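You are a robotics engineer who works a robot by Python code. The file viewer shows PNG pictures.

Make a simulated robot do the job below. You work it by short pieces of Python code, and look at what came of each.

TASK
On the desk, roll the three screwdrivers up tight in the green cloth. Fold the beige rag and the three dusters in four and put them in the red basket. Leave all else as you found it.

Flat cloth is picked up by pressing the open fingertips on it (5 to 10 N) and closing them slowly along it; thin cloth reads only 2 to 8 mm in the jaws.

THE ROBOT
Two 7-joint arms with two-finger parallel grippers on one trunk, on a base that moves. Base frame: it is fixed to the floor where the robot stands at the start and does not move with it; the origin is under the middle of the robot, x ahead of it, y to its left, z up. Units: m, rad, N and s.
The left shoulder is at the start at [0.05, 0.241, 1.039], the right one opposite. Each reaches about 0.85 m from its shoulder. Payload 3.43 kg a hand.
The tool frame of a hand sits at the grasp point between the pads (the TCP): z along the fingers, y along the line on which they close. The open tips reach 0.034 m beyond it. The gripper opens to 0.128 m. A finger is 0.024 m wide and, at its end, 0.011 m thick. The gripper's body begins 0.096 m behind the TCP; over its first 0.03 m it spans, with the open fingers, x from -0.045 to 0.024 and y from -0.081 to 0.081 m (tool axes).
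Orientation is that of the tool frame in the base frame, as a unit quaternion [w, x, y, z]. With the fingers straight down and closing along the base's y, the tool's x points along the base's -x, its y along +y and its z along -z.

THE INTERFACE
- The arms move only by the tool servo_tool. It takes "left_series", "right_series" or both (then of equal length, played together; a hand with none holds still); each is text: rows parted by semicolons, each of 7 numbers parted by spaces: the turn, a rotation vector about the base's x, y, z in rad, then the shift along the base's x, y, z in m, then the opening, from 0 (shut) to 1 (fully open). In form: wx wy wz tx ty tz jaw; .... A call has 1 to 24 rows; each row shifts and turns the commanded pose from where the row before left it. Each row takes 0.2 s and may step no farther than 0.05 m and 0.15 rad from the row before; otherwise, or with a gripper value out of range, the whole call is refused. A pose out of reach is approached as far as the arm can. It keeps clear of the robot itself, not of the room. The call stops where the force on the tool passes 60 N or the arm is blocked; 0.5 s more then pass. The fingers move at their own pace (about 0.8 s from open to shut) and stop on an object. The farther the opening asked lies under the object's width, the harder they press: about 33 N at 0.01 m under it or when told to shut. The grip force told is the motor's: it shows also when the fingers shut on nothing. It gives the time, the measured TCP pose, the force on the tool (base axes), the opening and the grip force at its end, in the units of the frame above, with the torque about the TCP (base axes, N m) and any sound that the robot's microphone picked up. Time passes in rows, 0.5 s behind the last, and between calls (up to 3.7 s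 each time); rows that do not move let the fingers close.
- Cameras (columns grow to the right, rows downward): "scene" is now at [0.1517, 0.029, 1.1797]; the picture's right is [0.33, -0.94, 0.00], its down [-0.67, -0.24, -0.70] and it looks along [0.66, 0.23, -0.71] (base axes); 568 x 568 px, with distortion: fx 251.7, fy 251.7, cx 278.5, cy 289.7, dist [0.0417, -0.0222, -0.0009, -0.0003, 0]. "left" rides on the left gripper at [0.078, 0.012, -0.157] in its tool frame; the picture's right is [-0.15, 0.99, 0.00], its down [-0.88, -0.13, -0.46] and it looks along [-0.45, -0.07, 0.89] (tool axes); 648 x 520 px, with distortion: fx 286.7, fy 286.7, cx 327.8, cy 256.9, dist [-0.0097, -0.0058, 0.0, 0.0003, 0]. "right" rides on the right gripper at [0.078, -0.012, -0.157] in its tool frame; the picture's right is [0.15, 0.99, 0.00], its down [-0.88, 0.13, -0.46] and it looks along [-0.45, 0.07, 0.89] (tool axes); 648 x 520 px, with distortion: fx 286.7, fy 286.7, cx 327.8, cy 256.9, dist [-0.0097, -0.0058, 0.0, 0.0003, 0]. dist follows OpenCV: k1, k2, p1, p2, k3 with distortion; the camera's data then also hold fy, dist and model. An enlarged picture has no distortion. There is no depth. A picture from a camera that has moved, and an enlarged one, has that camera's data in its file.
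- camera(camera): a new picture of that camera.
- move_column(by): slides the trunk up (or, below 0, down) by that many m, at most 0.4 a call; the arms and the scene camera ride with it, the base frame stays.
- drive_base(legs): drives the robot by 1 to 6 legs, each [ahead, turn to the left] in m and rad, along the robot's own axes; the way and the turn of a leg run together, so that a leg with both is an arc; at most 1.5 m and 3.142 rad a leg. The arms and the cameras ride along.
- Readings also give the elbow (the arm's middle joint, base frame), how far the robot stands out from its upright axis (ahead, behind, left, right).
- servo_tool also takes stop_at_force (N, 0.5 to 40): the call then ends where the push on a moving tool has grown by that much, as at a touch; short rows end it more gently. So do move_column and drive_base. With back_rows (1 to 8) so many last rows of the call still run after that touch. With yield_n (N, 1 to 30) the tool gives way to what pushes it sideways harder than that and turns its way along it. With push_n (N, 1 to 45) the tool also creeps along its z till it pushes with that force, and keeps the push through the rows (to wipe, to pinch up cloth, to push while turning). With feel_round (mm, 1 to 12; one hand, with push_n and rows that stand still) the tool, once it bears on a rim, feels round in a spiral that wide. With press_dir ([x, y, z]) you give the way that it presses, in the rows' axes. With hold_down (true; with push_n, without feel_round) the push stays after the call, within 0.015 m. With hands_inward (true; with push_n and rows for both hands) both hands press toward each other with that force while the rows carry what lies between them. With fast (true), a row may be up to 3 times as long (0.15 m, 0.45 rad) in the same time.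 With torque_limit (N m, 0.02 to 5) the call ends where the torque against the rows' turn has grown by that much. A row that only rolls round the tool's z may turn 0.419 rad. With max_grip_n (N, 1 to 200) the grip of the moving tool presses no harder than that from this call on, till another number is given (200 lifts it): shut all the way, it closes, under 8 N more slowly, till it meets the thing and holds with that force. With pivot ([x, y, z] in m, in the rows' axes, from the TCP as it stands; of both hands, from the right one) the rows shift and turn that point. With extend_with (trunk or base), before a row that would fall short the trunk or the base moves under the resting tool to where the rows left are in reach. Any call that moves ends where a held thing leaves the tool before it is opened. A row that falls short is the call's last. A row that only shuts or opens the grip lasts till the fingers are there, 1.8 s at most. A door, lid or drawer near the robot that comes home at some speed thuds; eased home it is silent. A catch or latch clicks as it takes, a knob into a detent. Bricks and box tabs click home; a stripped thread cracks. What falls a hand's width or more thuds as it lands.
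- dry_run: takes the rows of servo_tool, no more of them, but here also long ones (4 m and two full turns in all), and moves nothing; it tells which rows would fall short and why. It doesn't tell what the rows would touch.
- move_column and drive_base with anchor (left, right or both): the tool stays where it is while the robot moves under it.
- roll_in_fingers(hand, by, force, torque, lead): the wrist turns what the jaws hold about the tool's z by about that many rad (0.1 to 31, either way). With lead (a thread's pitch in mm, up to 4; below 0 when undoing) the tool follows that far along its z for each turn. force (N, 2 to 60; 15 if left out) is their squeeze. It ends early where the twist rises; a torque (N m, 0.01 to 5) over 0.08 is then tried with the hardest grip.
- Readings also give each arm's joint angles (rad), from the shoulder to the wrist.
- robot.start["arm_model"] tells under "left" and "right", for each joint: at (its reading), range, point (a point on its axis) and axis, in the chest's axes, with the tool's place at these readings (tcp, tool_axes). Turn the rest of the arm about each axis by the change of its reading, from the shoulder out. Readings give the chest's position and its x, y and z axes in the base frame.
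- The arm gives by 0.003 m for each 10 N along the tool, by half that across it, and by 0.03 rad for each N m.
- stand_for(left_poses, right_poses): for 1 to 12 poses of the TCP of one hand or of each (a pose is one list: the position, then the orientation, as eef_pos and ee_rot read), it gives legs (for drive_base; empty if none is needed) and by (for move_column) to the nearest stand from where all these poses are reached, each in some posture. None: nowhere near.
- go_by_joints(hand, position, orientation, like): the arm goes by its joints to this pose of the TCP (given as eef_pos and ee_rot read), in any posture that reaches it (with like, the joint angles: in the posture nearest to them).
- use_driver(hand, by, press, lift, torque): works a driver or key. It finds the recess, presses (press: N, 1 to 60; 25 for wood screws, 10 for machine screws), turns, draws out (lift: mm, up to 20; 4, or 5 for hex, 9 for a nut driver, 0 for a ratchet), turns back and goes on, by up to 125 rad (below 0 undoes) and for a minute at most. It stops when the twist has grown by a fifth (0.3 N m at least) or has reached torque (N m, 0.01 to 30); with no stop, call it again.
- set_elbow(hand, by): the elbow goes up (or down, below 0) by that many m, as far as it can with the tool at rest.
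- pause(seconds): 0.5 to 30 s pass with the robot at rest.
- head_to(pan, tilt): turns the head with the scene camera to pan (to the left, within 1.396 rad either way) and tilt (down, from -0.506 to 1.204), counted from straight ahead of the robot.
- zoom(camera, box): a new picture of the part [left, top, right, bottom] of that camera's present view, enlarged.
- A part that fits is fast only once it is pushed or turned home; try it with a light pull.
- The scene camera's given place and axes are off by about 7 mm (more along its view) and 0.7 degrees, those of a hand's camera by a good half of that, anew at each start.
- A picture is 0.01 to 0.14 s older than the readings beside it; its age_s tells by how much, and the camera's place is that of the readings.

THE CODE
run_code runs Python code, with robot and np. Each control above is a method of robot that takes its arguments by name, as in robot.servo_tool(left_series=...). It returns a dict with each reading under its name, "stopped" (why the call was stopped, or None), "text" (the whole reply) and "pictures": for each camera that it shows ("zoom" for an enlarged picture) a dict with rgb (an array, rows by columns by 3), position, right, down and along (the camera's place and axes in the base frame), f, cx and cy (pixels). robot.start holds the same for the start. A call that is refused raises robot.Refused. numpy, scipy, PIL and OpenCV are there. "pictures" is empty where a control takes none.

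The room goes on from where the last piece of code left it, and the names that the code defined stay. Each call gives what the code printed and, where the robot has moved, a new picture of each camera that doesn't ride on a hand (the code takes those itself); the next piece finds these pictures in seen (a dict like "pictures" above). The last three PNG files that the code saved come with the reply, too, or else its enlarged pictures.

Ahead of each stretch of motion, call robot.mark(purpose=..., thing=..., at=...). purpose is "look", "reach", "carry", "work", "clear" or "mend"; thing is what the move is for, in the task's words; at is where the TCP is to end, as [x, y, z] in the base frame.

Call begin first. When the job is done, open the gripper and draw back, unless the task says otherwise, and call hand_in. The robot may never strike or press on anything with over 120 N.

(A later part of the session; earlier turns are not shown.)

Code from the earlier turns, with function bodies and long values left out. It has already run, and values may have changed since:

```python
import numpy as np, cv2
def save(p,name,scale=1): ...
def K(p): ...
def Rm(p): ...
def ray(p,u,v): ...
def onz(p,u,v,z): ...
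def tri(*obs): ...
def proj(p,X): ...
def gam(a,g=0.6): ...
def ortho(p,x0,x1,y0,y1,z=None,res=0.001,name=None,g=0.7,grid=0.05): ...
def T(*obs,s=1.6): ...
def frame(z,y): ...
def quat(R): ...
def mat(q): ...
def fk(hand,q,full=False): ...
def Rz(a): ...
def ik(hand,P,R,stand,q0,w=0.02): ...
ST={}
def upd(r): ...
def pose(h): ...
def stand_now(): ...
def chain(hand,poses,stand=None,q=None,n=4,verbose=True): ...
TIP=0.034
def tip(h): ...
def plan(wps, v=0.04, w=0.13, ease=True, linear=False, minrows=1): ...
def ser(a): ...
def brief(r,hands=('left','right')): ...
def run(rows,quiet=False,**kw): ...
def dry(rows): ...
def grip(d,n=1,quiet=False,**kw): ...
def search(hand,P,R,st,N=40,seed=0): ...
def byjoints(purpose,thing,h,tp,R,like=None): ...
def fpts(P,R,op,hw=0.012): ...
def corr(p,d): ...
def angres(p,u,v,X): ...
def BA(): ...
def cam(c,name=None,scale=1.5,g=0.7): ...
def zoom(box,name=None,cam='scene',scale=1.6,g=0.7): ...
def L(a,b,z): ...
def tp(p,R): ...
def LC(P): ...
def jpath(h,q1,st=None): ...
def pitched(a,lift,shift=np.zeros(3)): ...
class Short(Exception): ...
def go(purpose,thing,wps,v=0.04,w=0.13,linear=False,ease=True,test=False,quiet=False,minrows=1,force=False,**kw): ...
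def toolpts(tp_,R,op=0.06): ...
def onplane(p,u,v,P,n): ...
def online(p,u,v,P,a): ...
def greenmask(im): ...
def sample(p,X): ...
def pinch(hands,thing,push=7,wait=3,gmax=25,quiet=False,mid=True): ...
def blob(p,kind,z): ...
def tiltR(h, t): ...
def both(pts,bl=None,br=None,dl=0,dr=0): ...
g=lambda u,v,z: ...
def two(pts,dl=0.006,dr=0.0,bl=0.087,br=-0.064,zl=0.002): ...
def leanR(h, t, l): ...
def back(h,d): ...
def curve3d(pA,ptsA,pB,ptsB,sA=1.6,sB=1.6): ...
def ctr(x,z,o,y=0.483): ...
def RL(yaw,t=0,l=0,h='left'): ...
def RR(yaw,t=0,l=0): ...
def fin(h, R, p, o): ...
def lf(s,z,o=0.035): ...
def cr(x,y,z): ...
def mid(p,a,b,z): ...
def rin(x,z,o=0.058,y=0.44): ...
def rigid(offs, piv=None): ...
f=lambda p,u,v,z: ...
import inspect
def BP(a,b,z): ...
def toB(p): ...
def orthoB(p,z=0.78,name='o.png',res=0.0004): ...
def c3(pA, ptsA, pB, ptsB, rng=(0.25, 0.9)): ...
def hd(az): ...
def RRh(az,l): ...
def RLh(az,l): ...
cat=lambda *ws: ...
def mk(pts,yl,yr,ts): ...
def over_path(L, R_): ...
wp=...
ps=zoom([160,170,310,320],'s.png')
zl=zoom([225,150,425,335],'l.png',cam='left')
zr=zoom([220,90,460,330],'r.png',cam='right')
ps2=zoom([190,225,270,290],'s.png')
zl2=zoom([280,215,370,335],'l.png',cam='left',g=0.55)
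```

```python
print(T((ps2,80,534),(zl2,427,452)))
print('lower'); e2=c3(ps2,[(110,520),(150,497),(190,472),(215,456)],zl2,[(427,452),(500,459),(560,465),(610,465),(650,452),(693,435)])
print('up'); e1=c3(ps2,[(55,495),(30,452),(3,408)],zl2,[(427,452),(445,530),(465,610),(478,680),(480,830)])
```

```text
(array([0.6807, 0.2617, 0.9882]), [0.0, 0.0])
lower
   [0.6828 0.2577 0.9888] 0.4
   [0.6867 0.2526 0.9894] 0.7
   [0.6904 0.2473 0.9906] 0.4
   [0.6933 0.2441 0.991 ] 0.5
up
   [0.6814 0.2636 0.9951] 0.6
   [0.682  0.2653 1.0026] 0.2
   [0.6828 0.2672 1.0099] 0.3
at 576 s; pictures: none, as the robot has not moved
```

```python
Rg=RLh(-1.1,1.38); G=np.array([0.6935,0.2475,0.9985])
wp={'left':[(G-0.06*Rg[:,2]+[0.004,0.003,0],RLh(-1.2,1.33),0.026),(G-0.03*Rg[:,2]+[0.001,0,0],Rg,0.026),(G,Rg,0.026)]}
if go('reach','pink duster',wp,v=[0.03,0.02,0.012],test=True): r=go('reach','pink duster',wp,v=[0.03,0.02,0.012])
ps=zoom([160,200,270,310],'s.png'); zl=zoom([245,145,415,300],'l.png',cam='left',g=0.55)
```

```text
10 rows every row is in reach
left tip [0.6931 0.2466 0.9976] z [ 0.44 -0.88 -0.19] y [ 0.89  0.45 -0.  ] F [2.4, 0.8, -0.5] open 0.0269 grip 0.1 q [ 1.21  1.29 -1.45  2.12  2.75 -0.32 -1.44] elb [0.351, 0.679, 1.096]
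t 578.3 stopped None chest z 1.1312 ["left joints allow a turn about the tool's z of: [2.269, -4.538]", 'stops so far: 2']
at 578 s; pictures: scene, s.png, l.png
```

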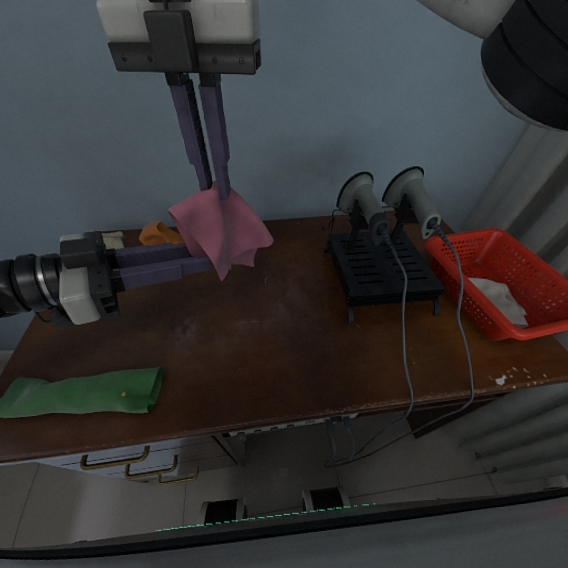

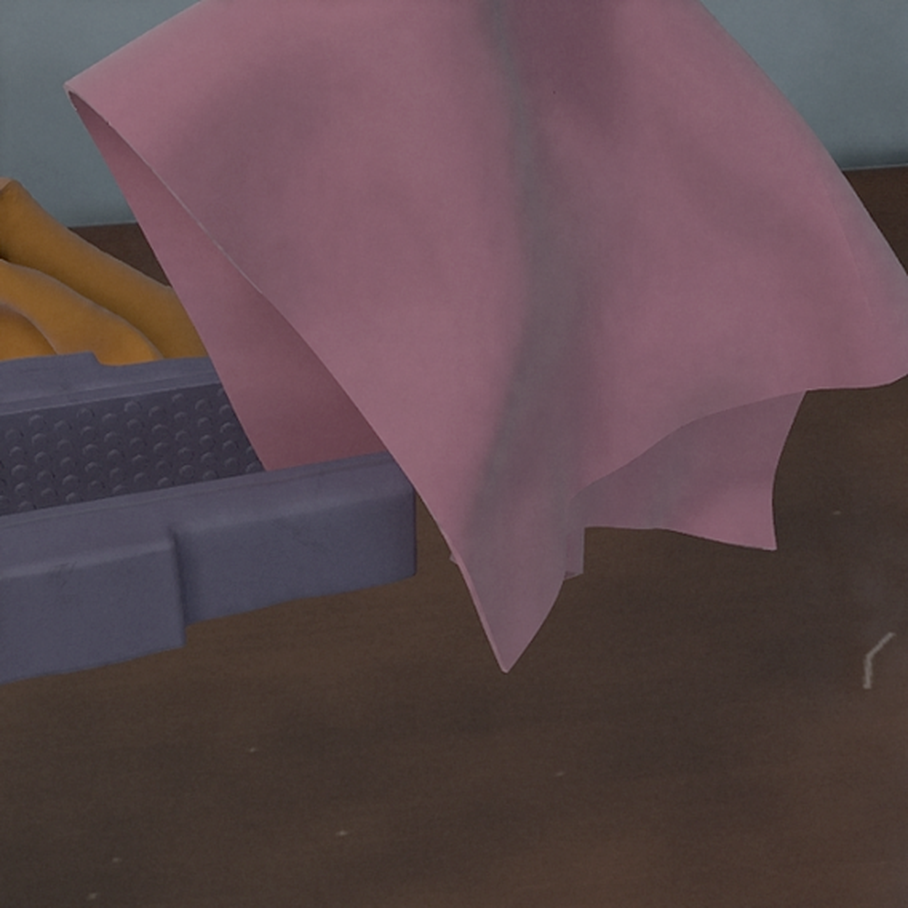

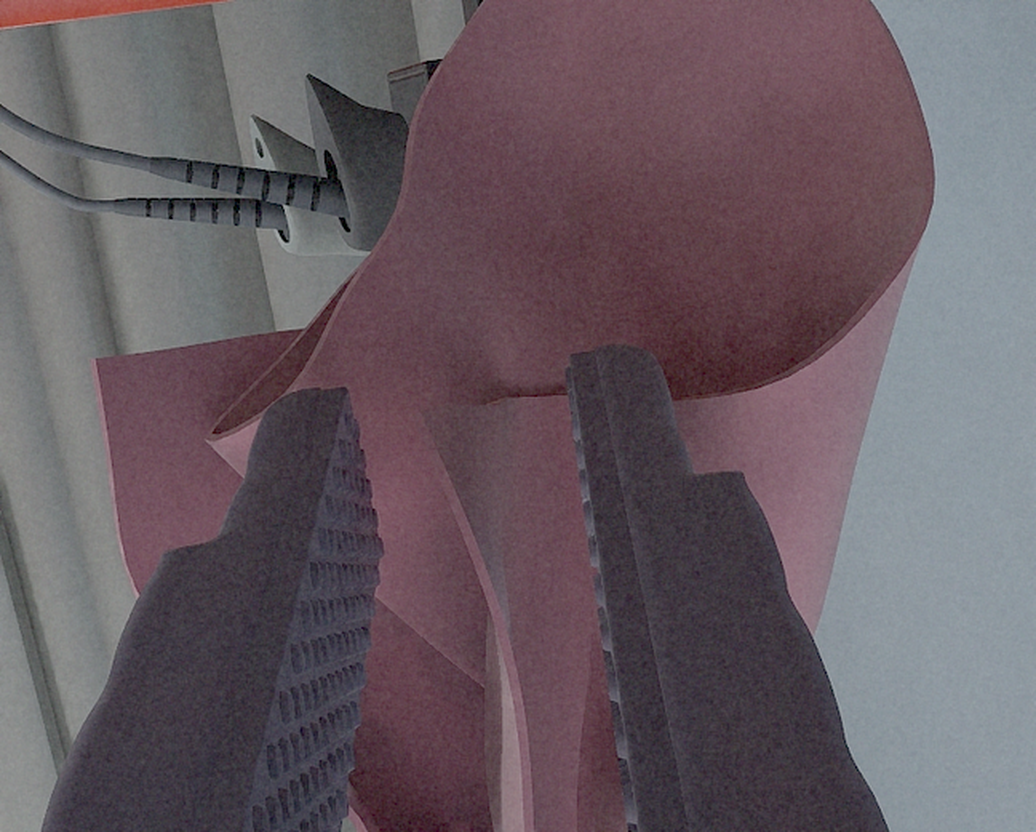

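```python
robot.mark(purpose='work',thing='pink duster',at=[float(x) for x in pose('left')[0]])
grip({'left':0},max_grip_n=25)
assert ST['left_opening']>0.0008
wp={'left':[([0.70,0.28,1.04],RL(0.25,0,0.95),None),([0.705,0.305,1.105],RL(0.05,0,0.5),None)],
    'right':[([0.71,0.215,1.10],RR(1.2,0,0.05),None),([0.705,0.215,1.11],RR(0.8,0,0.15),None)]}
r=go('mend','pink duster',wp,v=0.035,quiet=True)
robot.mark(purpose='clear',thing='pink duster',at=[float(x) for x in pose('right')[0]])
grip({'right':0.035},max_grip_n=200,quiet=True)
r=go('clear','pink duster',{'left':[([0.71,0.32,1.12],RL(0,0,0.2),None),([0.71,0.33,1.125],RL(0,0,-0.05),None)],'right':[([0.70,0.19,1.125],RR(0.6,0,0.35),None),([0.68,0.15,1.09],RR(0.3,0,0.65),0.03)]},v=0.035)
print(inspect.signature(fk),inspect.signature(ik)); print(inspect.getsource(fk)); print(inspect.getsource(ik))
ps=zoom([110,130,320,340],'s.png'); pr=cam('right','r.png')
```

```text
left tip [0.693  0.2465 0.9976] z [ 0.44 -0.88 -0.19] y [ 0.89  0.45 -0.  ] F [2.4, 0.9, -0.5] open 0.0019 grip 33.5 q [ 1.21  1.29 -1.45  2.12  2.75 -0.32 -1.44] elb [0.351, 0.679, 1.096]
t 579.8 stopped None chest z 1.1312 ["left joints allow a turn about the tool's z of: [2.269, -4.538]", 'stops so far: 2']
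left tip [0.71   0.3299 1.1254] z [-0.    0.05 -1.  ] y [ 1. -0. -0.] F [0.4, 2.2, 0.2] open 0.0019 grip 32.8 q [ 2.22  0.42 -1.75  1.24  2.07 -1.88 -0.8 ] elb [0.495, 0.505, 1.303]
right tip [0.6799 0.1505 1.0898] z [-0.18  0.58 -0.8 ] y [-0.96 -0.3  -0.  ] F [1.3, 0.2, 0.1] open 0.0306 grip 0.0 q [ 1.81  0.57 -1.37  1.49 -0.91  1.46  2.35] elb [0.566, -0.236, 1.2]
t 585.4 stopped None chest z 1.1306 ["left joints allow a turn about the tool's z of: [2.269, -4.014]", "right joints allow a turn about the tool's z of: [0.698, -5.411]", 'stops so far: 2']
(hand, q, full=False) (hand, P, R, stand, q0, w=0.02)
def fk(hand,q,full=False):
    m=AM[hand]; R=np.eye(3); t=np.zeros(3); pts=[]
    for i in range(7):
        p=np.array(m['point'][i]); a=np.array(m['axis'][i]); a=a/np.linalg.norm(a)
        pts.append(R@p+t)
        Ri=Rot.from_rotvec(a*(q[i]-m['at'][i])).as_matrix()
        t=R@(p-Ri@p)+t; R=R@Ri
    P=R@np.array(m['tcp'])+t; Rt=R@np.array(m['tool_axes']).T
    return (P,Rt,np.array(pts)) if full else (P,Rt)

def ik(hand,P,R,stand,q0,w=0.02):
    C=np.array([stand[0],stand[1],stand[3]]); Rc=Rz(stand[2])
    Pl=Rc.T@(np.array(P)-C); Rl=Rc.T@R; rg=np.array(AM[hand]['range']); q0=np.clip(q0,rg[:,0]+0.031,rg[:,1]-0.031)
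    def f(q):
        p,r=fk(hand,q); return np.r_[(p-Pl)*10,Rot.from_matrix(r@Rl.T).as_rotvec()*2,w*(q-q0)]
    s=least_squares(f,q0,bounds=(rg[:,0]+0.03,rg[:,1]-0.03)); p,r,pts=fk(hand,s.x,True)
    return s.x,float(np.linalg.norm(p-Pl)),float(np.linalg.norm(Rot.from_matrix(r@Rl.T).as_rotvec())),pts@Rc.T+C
at 586 s; pictures: scene, s.png, r.png
```

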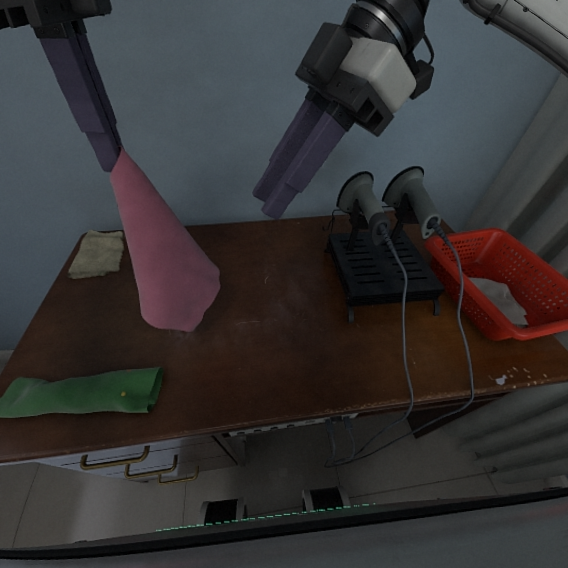

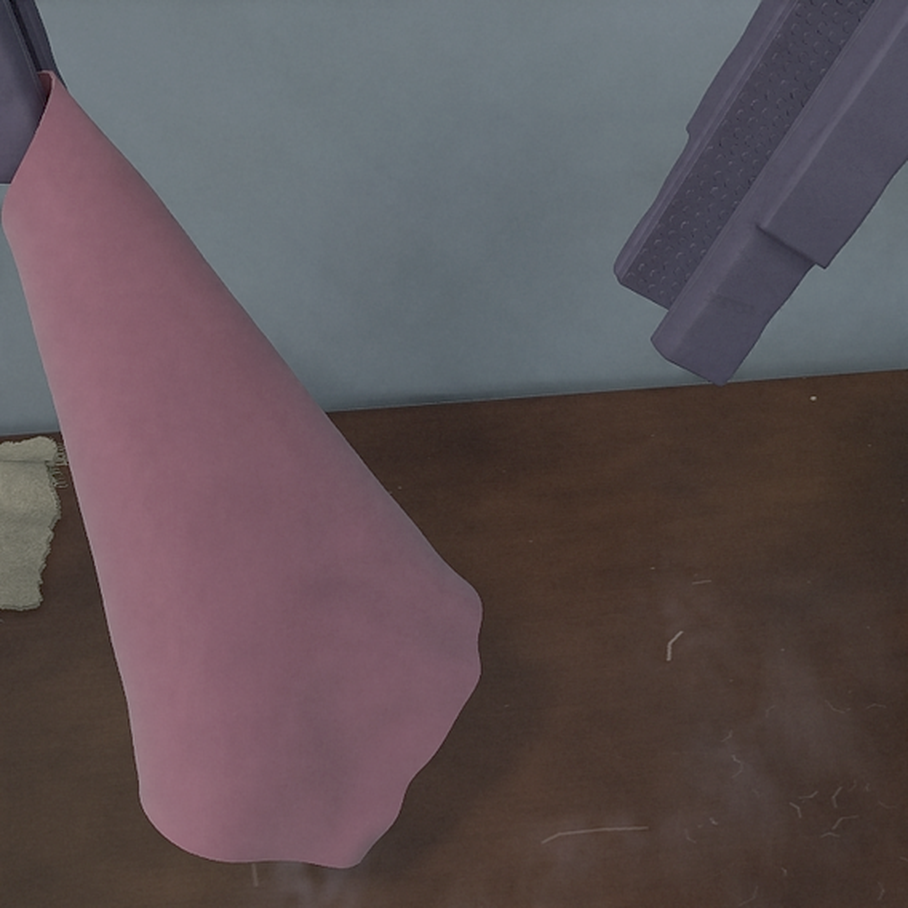

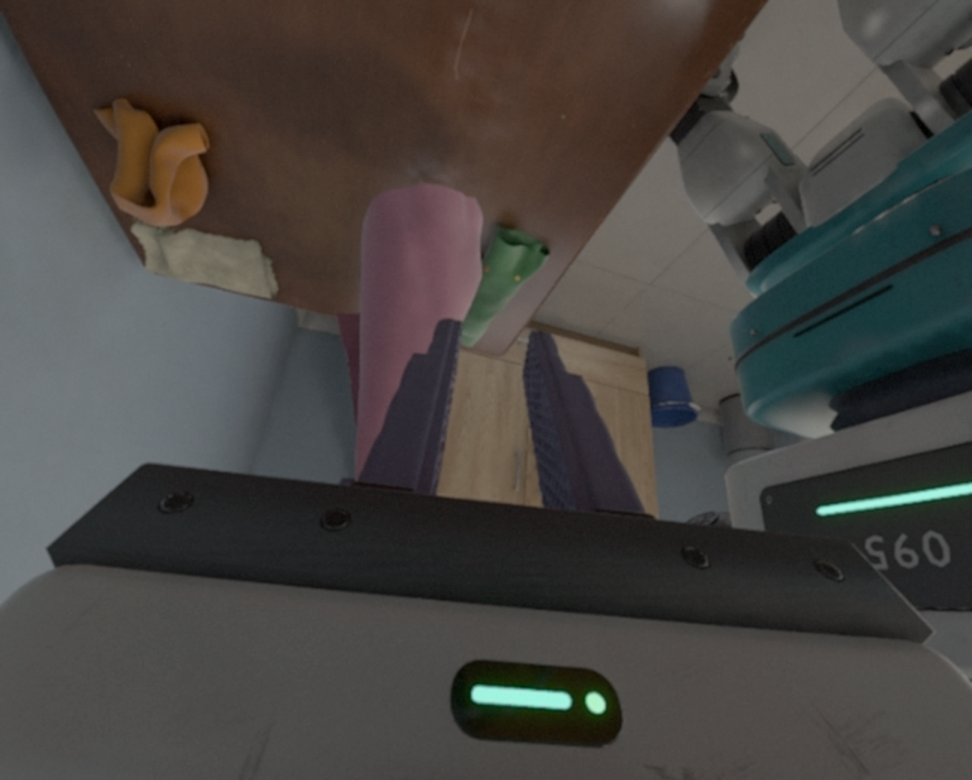

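```python
zl=zoom([220,90,440,290],'l.png',cam='left'); zr=zoom([200,110,340,330],'r.png',cam='right')
def stand():
    c=ST['chest position']; return (c[0],c[1],0.057,c[2])
print(ST['chest position'],[k_ for k_ in ST if 'chest' in k_])
def simj(h,tp,R,like):
    P=np.array(tp)-TIP*R[:,2]; st=stand()
    q,e1,e2,pts=ik(h,P,R,st,np.array(like)); print('goal q',q.round(2),round(e1,4),round(e2,3))
    q0=np.array(ST[h+'_joint angles']); C=np.array([st[0],st[1],st[3]]); Rc=Rz(st[2])
    for s in np.linspace(0,1,7):
        p,r_,pts=fk(h,q0+s*(q-q0),True); p=Rc@p+C; r_=Rc@r_
        print(round(s,2),'tip',(p+TIP*r_[:,2]).round(3),'cam',(p+r_@np.array([0.1,0,-0.157])).round(3),'elb',(Rc@pts[3]+C).round(3))
    return q
q=simj('right',[0.66,0.16,0.99],RRh(1.3,1.1),[1.5,0.8,-1.63,2.1,1.2,-0.45,0.2])
```

```text
[0.2318, 0.1386, 1.1306] ['chest position', 'chest axes']
goal q [ 1.48  1.06 -1.53  2.24  1.62 -0.47 -0.13] 0.0 0.0
0.0 tip [0.679 0.151 1.09 ] cam [ 0.737 -0.036  1.181] elb [ 0.566 -0.236  1.2  ]
0.17 tip [0.621 0.209 1.155] cam [0.724 0.019 1.146] elb [ 0.558 -0.258  1.182]
0.33 tip [0.619 0.228 1.232] cam [0.709 0.057 1.137] elb [ 0.547 -0.278  1.165]
0.5 tip [0.67  0.221 1.265] cam [0.707 0.061 1.125] elb [ 0.534 -0.298  1.15 ]
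0.67 tip [0.73  0.202 1.221] cam [0.7   0.038 1.085] elb [ 0.518 -0.316  1.136]
0.83 tip [0.739 0.183 1.111] cam [ 0.664 -0.003  1.03 ] elb [ 0.5   -0.333  1.125]
1.0 tip [0.66 0.16 0.99] cam [ 0.602 -0.048  0.988] elb [ 0.48  -0.349  1.115]
at 590 s; pictures: l.png, r.png
```

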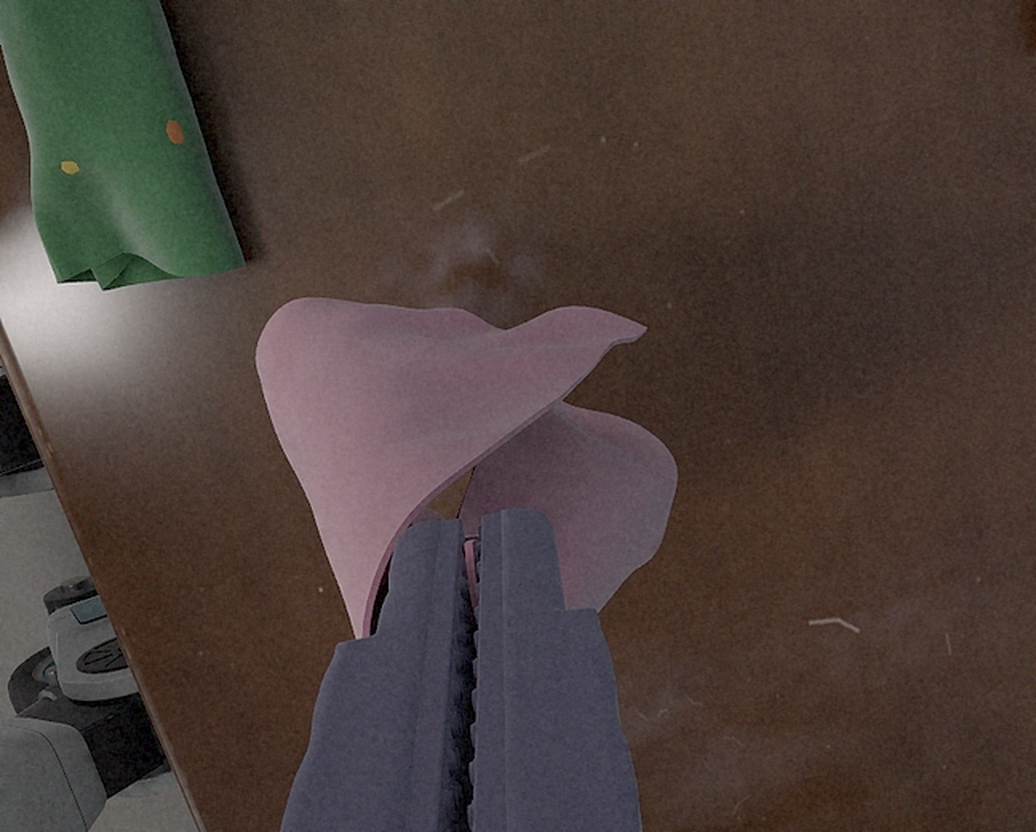

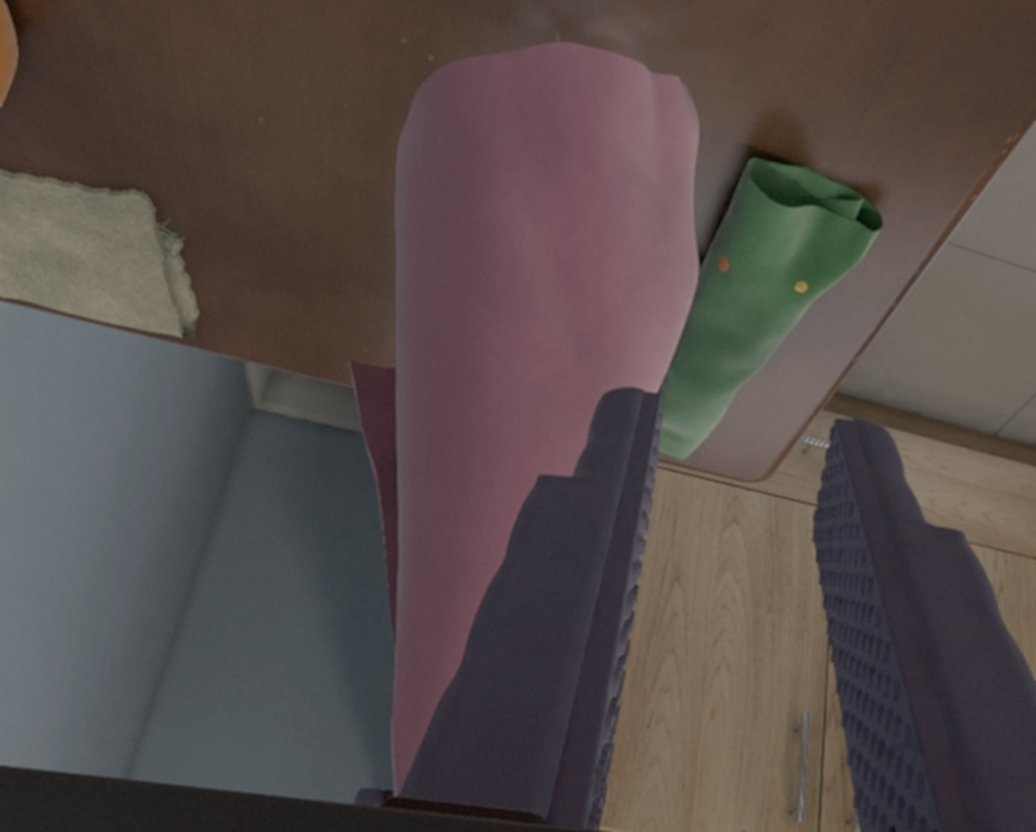

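```python
c_=T((zl,647,328),(zr,352,363)); print(c_)
print('lower'); e2=c3(zr,[(365,364),(380,366),(394,367)],zl,[(647,328),(620,316),(590,307),(560,308),(530,320),(505,330)],rng=(0.25,0.6))
print('up'); e1=c3(zr,[(358,410),(368,460),(380,520),(390,600)],zl,[(647,328),(635,338),(612,345),(580,380),(555,402),(470,465),(410,525)],rng=(0.2,0.6))
```

```text
(array([0.7575, 0.3448, 0.9702]), [0.0013, 0.0013])
lower
   [0.7545 0.3455 0.9686] 0.4
   [0.7494 0.3485 0.9656] 0.1
   [0.7446 0.3504 0.963 ] 0.1
up
   [0.7523 0.3457 0.9881] 0.4
   [0.7444 0.3471 1.0058] 0.0
   [0.7353 0.3445 1.0287] 0.3
   [0.7255 0.3439 1.0569] 0.3
at 590 s; pictures: none, as the robot has not moved
```

```python
wp={'left':[([0.72,0.33,1.125],RL(1.0),None),([0.735,0.32,1.12],RL(2.0),None),([0.75,0.31,1.115],RL(3.0),None),([0.76,0.305,1.11],RL(3.85),None)],
    'right':[([0.655,0.18,1.08],RRh(1.8,1.1),None),([0.645,0.19,1.07],RRh(1.65,1.45),None),([0.66,0.185,1.02],RRh(1.15,1.3),None),([0.675,0.21,0.99],RRh(0.72,1.2),0.028)]}
if go('reach','pink duster',wp,w=0.145,test=True): r=go('reach','pink duster',wp,w=0.145)
ps=zoom([150,180,290,320],'s.png'); zr=zoom([230,120,440,330],'r.png',cam='right'); zl=zoom([220,90,440,290],'l.png',cam='left')
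```

```text
29 rows every row is in reach
left tip [0.7592 0.3047 1.1092] z [ 0. -0. -1.] y [-0.76 -0.65  0.  ] F [-0.7, 1.6, -0.3] open 0.0019 grip 32.7 q [ 2.33  0.2  -2.2   0.99  2.4  -1.67  2.8 ] elb [0.496, 0.442, 1.334]
right tip [0.6746 0.2101 0.9902] z [ 0.7   0.61 -0.36] y [-0.65  0.76  0.  ] F [2.0, -1.2, -0.4] open 0.0275 grip 0.1 q [ 2.1   0.37 -2.23  2.46  0.13 -1.11  2.13] elb [0.561, -0.182, 1.27]
t 599.5 stopped None chest z 1.1315 ["left joints allow a turn about the tool's z of: [5.934, -0.349]", "right joints allow a turn about the tool's z of: [2.967, -5.76]", 'stops so far: 2']
at 601 s; pictures: scene, s.png, r.png, l.png
```

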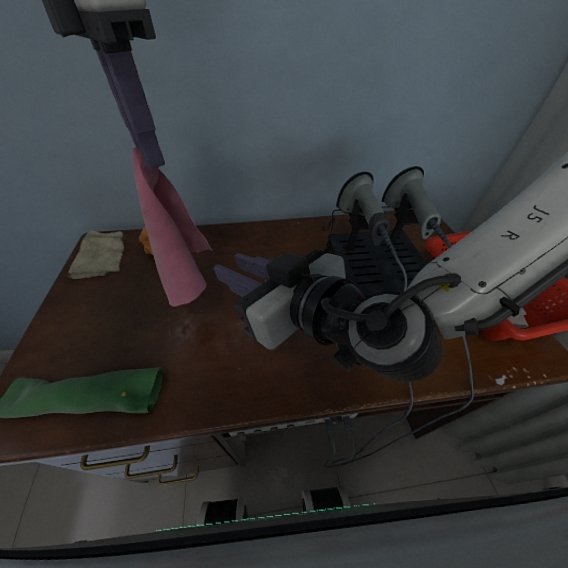

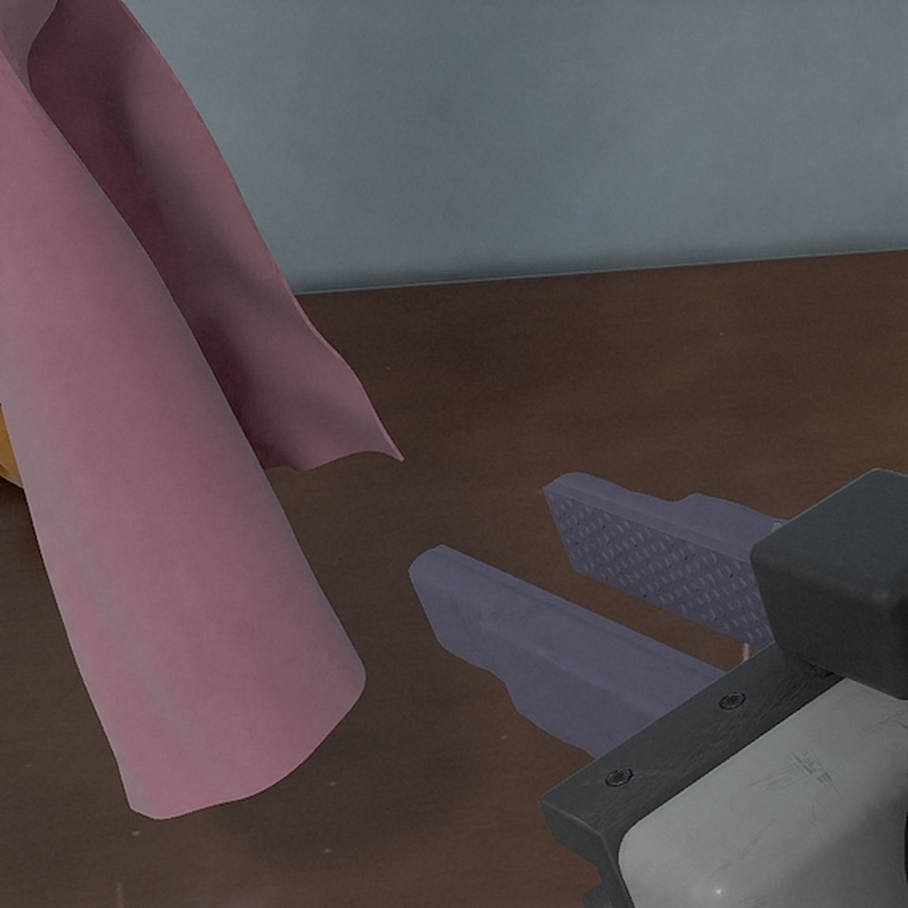

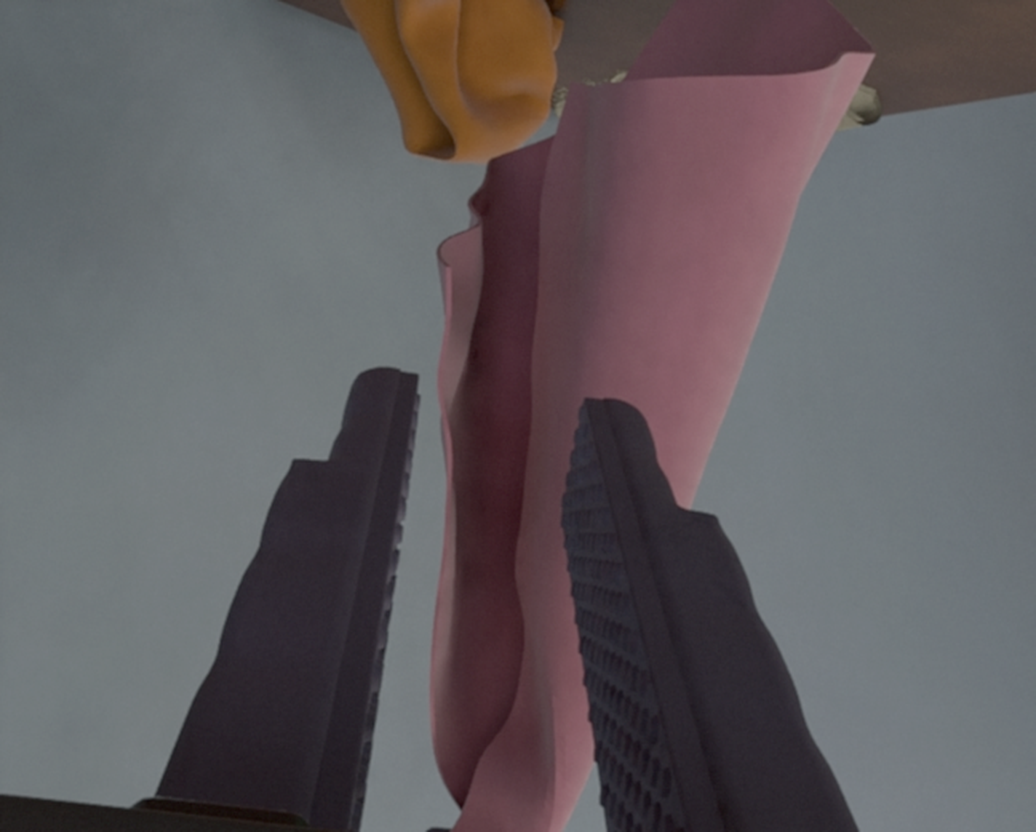

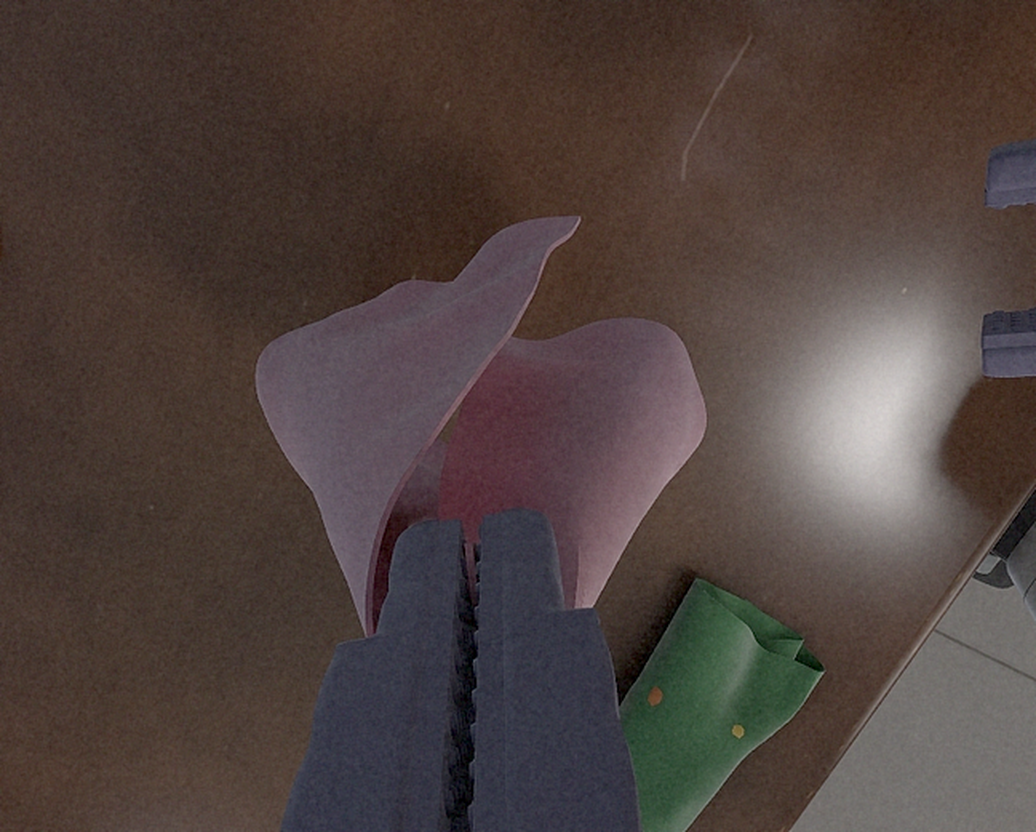

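```python
c_=T((ps,402,460),(zr,448,267),(zl,580,217)); print(c_)
print('lower'); e2=c3(ps,[(380,452),(355,453),(330,462),(305,470),(280,466)],zl,[(580,217),(550,217),(520,222),(490,240),(470,262),(452,282),(410,281)])
print('up'); e1=c3(ps,[(385,428),(368,398),(345,362),(320,335)],zl,[(580,217),(572,235),(552,250),(540,280),(520,320),(490,365)])
```

```text
(array([0.7571, 0.2577, 0.9474]), [0.0031, 0.0069, 0.0042])
lower
   [0.7733 0.2662 0.94  ] 0.2
   [0.7774 0.2752 0.9363] 0.3
   [0.779  0.2842 0.9315] 0.2
   [0.7865 0.2954 0.9219] 0.2
   [0.7898 0.3042 0.9209] 13.1
up
   [0.7607 0.2589 0.9598] 0.4
   [0.7631 0.2623 0.9689] 0.1
   [0.7645 0.2665 0.9807] 0.2
   [0.7642 0.2712 0.9903] 0.6
at 601 s; pictures: none, as the robot has not moved
```

```python
ps=zoom([170,215,240,285],'s.png'); zr=zoom([280,140,380,240],'r.png',cam='right'); zl=zoom([280,110,380,200],'l.png',cam='left')
```

```text
at 601 s; pictures: s.png, r.png, l.png
```

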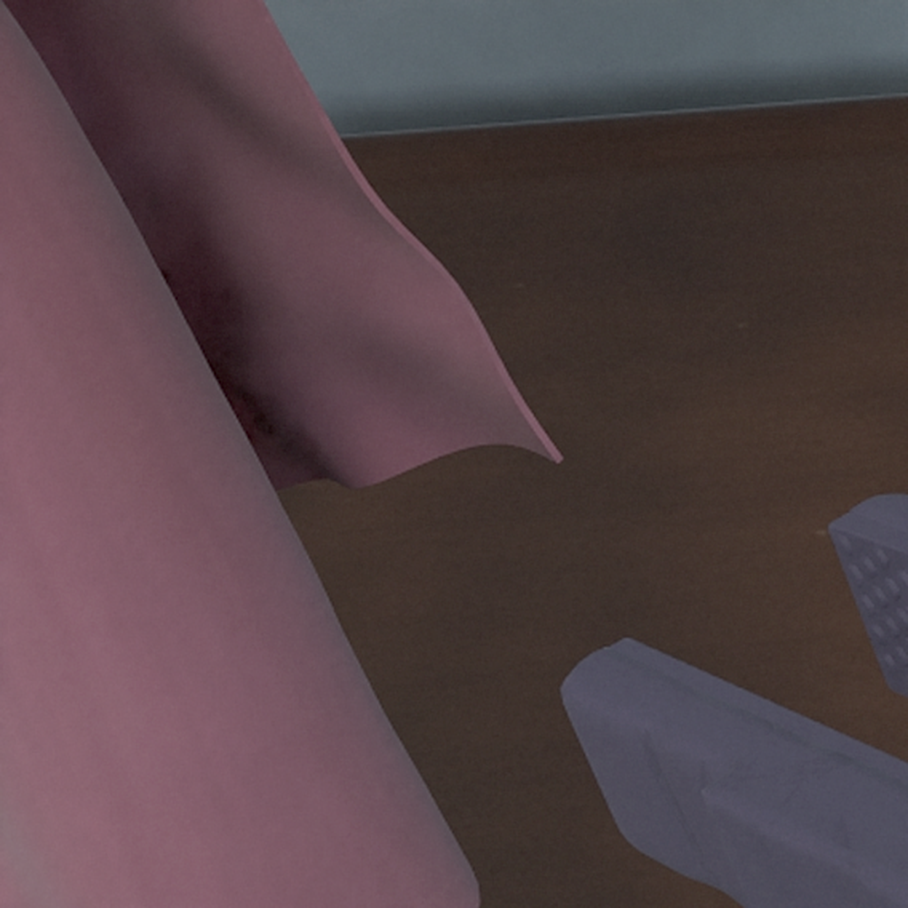

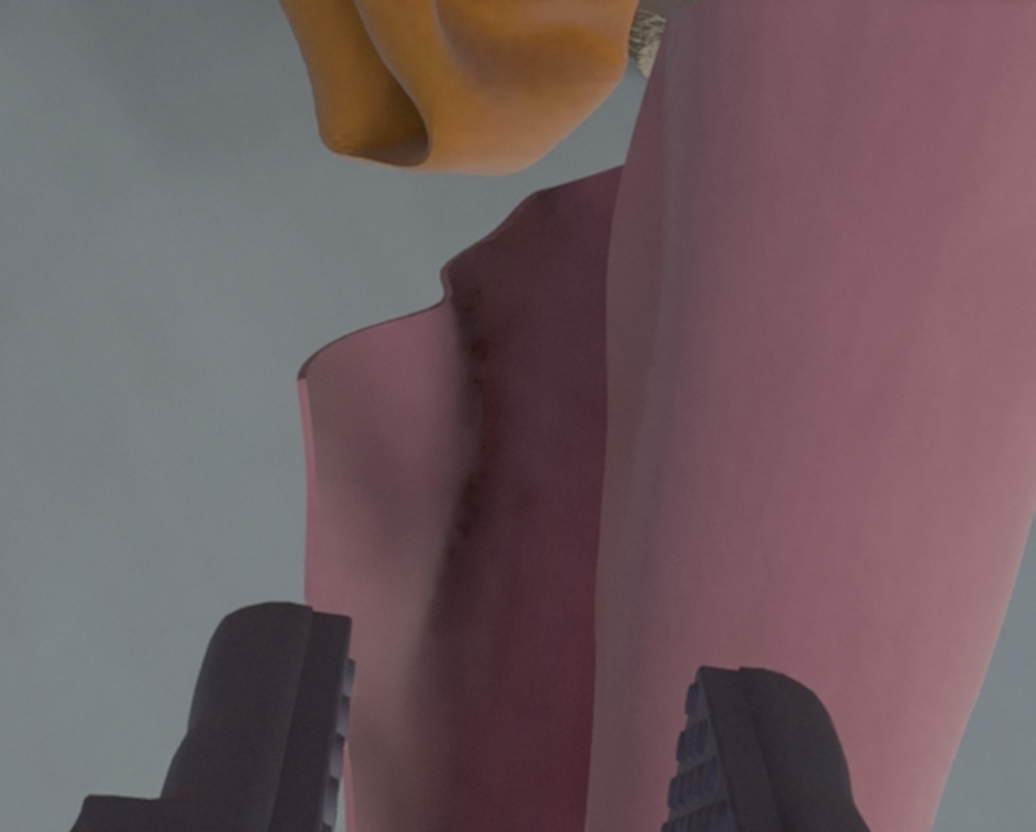

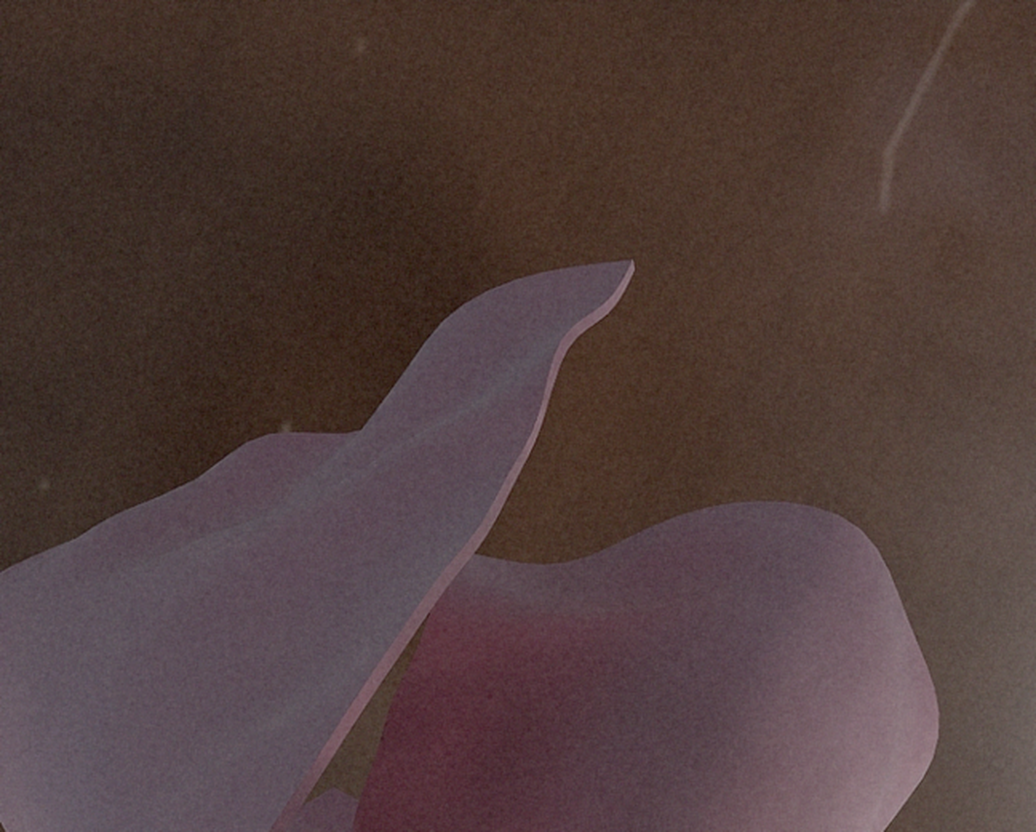

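```python
c_=T((ps,560,461),(zr,300,379),(zl,633,262)); print(c_)
print('lower'); e2=c3(ps,[(530,448),(490,444),(440,456),(400,475),(360,488)],zl,[(633,262),(590,265),(530,274),(480,294),(440,325),(400,378),(362,430),(280,434)])
print('up'); e1=c3(ps,[(525,405),(492,352),(460,288),(415,240)],zl,[(633,262),(610,305),(570,338),(550,380),(530,450),(480,540)])
```

```text
(array([0.7639, 0.254 , 0.9463]), [0.001, 0.0, 0.001])
lower
   [0.7744 0.2622 0.9398] 0.2
   [0.7787 0.2695 0.9371] 0.8
   [0.7806 0.2783 0.9333] 0.6
   [0.7812 0.2855 0.929 ] 0.4
   [0.786  0.2941 0.9223] 0.4
up
   [0.7647 0.2583 0.9563] 0.8
   [0.7669 0.2618 0.9644] 0.3
   [0.768  0.2643 0.9752] 0.6
   [0.7679 0.2688 0.9838] 0.0
at 601 s; pictures: none, as the robot has not moved
```

```python
Rg=RRh(0.95,1.17); G=np.array([0.7765,0.2735,0.948])
wp={'right':[(G-0.055*Rg[:,2],Rg,0.026),(G,Rg,0.026)]}
if go('reach','pink duster',wp,v=[0.03,0.014],test=True): r=go('reach','pink duster',wp,v=[0.03,0.014])
ps=zoom([160,205,250,295],'s.png'); zr=zoom([250,130,420,300],'r.png',cam='right')
```

```text
9 rows every row is in reach
right tip [0.7768 0.2732 0.9477] z [ 0.53  0.75 -0.39] y [-0.82  0.58  0.  ] F [2.8, -0.7, -0.2] open 0.0275 grip 0.1 q [ 1.9   0.36 -2.22  1.91 -0.11 -0.48  2.08] elb [0.584, -0.178, 1.215]
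t 603.2 stopped None chest z 1.1306 ["right joints allow a turn about the tool's z of: [3.316, -5.76]", 'stops so far: 2']
at 603 s; pictures: scene, s.png, r.png
```

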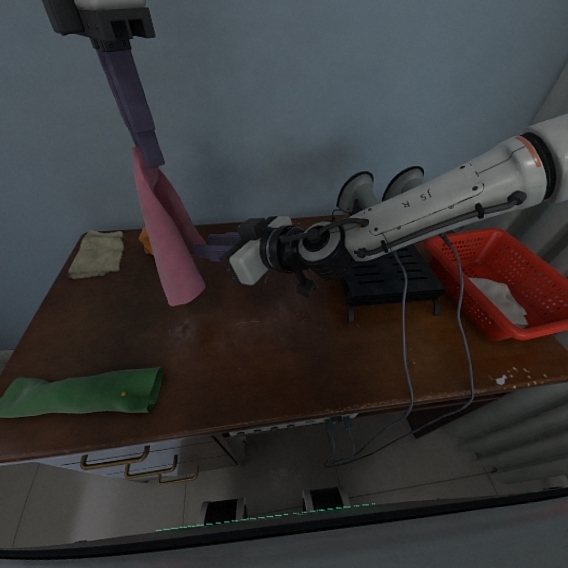

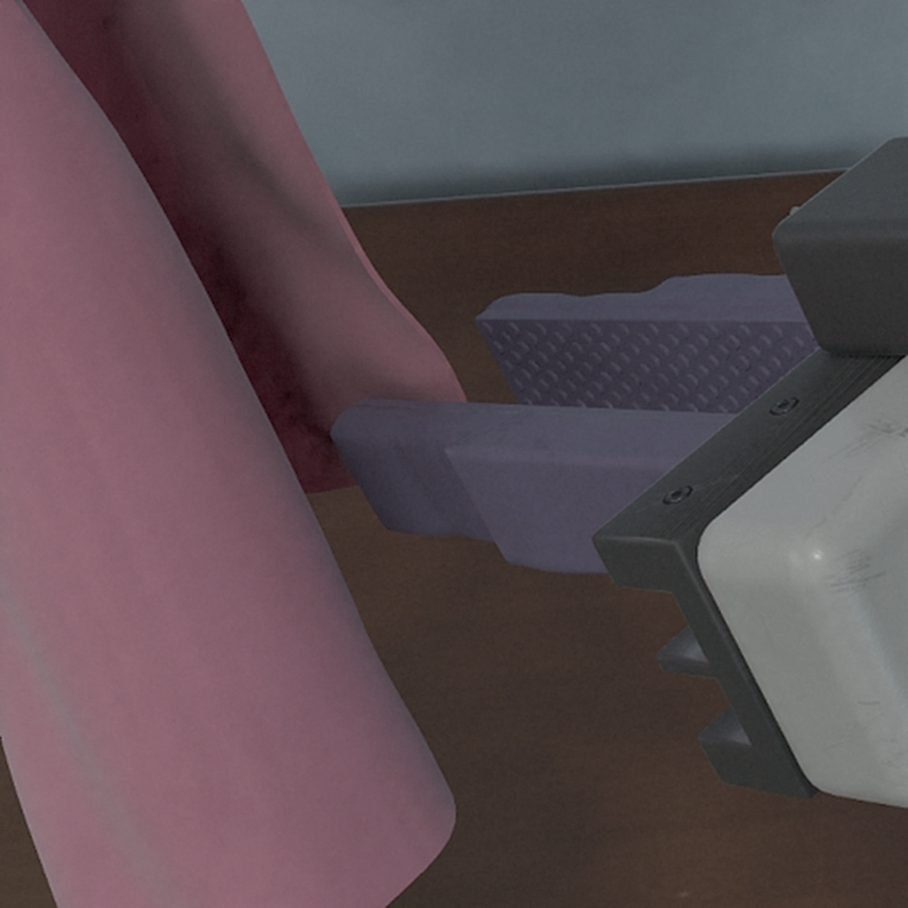

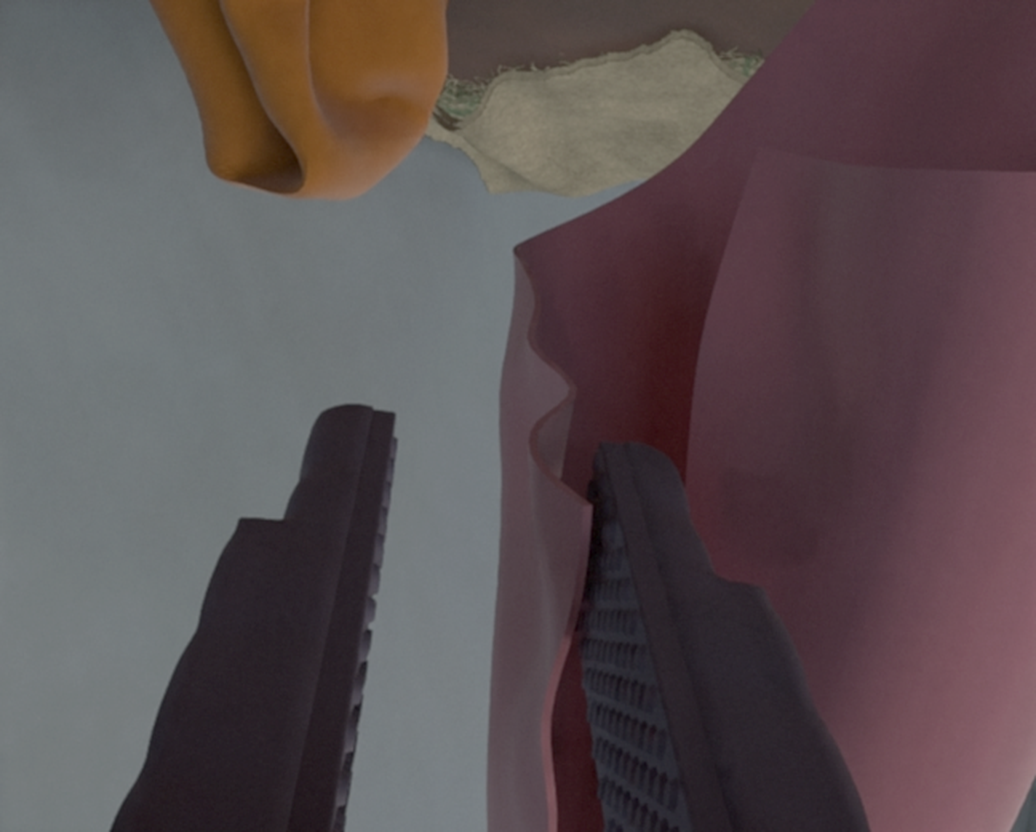

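```python
robot.mark(purpose='work',thing='pink duster',at=[float(x) for x in pose('right')[0]])
run({'right':np.array([[0,0,0,-0.004,0.003,0.0,0.0]])},max_grip_n=25)
assert ST['right_opening']>0.0008
wp={'left':[([0.745,0.315,1.11],RL(2.9),None),([0.72,0.325,1.10],RL(1.9),None),([0.69,0.338,1.06],RL(0.9),None),([0.665,0.343,1.01],RL(0.0),None)],
    'right':[([0.745,0.24,0.955],RRh(0.85,0.85),None),([0.715,0.20,0.97],RRh(0.9,0.5),None),([0.685,0.16,0.99],RRh(1.25,0.2),None),([0.665,0.131,1.01],RR(0,0,0.0),None)]}
if go('work','pink duster',wp,w=0.145,test=True): r=go('work','pink duster',wp,w=0.145)
ps=zoom([120,190,320,390],'s.png')
```

```text
right tip [0.773  0.2763 0.9479] z [ 0.54  0.75 -0.39] y [-0.81  0.58  0.  ] F [2.9, -1.3, -1.1] open 0.002 grip 12.5 q [ 1.9   0.35 -2.21  1.92 -0.1  -0.49  2.08] elb [0.584, -0.175, 1.216]
t 604.4 stopped None chest z 1.1306 ["right joints allow a turn about the tool's z of: [3.316, -5.76]", 'stops so far: 2']
29 rows every row is in reach
left tip [0.6656 0.3432 1.01  ] z [ 0.  0. -1.] y [ 1. -0.  0.] F [0.4, 1.2, 0.4] open 0.0019 grip 33.0 q [ 2.04  0.7  -1.71  1.73  1.94 -1.67 -0.6 ] elb [0.482, 0.579, 1.241]
right tip [0.6651 0.1314 1.0097] z [-0. -0. -1.] y [-1.   -0.01  0.  ] F [1.7, 0.8, -0.6] open 0.0019 grip 32.9 q [ 1.87  0.29 -1.48  1.56  1.86 -1.75 -0.21] elb [0.588, -0.153, 1.222]
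t 612.5 stopped None chest z 1.1309 ["left joints allow a turn about the tool's z of: [2.443, -3.84]", "right joints allow a turn about the tool's z of: [3.665, -2.793]", 'stops so far: 2']
at 613 s; pictures: scene, s.png
```

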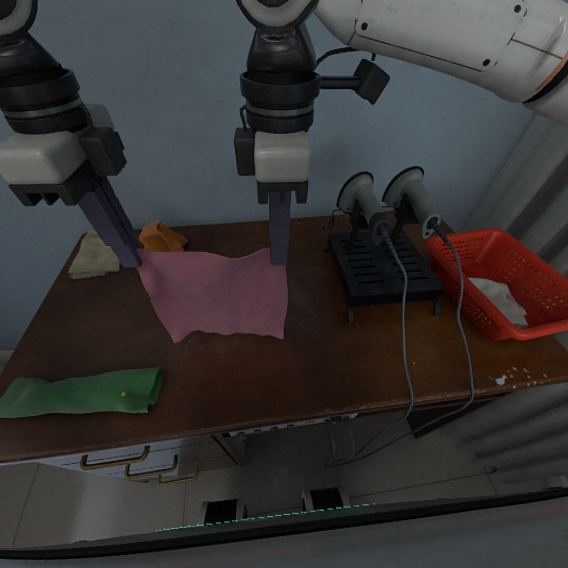

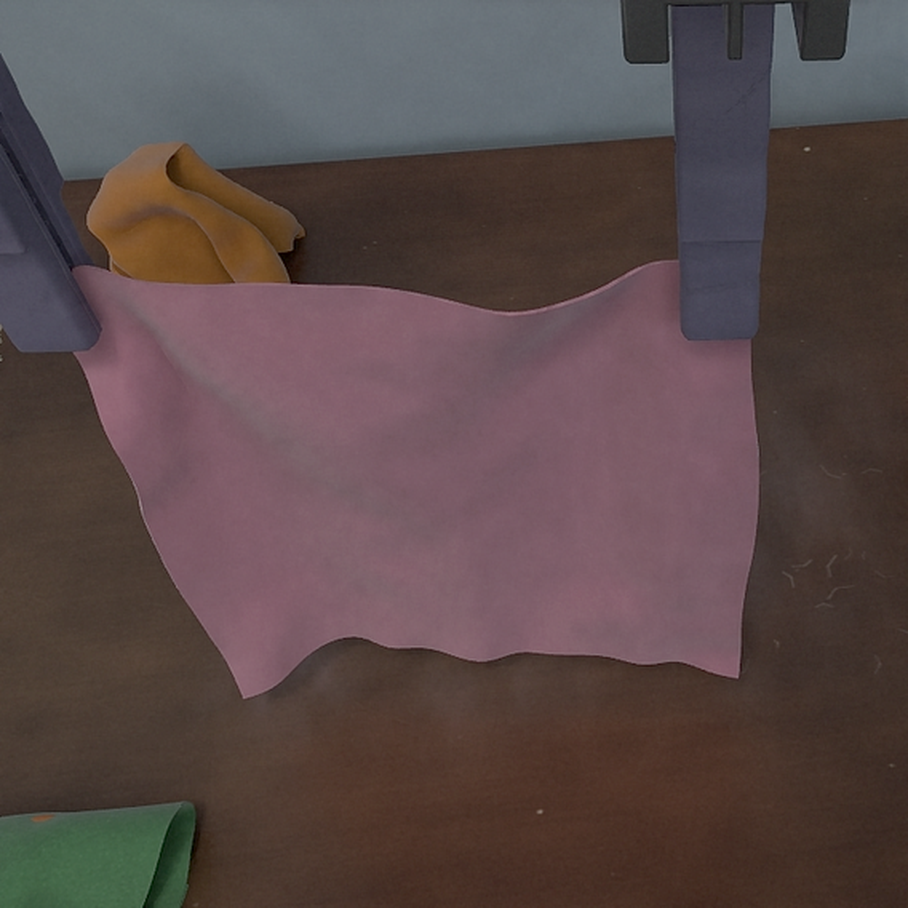

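```python
r=go('work','pink duster',mk([(0.68,0.975),(0.72,0.935),(0.772,0.898),(0.825,0.878)],0.345,0.129,[0,0,-0.05,-0.1]),v=0.025)
ps=zoom([140,210,320,390],'s.png'); pl=cam('left','l.png'); pr=cam('right','r.png')
```

```text
left tip [0.8246 0.3445 0.8781] z [ 0.1  -0.01 -1.  ] y [1.  0.  0.1] F [-1.5, 1.8, -0.6] open 0.0019 grip 33.2 q [ 1.73  0.43 -1.8   1.16  1.71 -1.4  -0.92] elb [0.548, 0.511, 1.171]
right tip [0.8245 0.1291 0.8782] z [ 0.09  0.   -1.  ] y [-1.   -0.02 -0.09] F [0.6, -0.7, -1.9] open 0.0019 grip 32.8 q [ 1.64  0.13 -1.64  1.01  1.58 -1.5  -0.64] elb [0.606, -0.103, 1.15]
t 616.0 stopped None chest z 1.1305 ["left joints allow a turn about the tool's z of: [2.094, -4.014]", "right joints allow a turn about the tool's z of: [3.665, -2.269]", 'stops so far: 2']
at 617 s; pictures: scene, s.png, l.png, r.png
```

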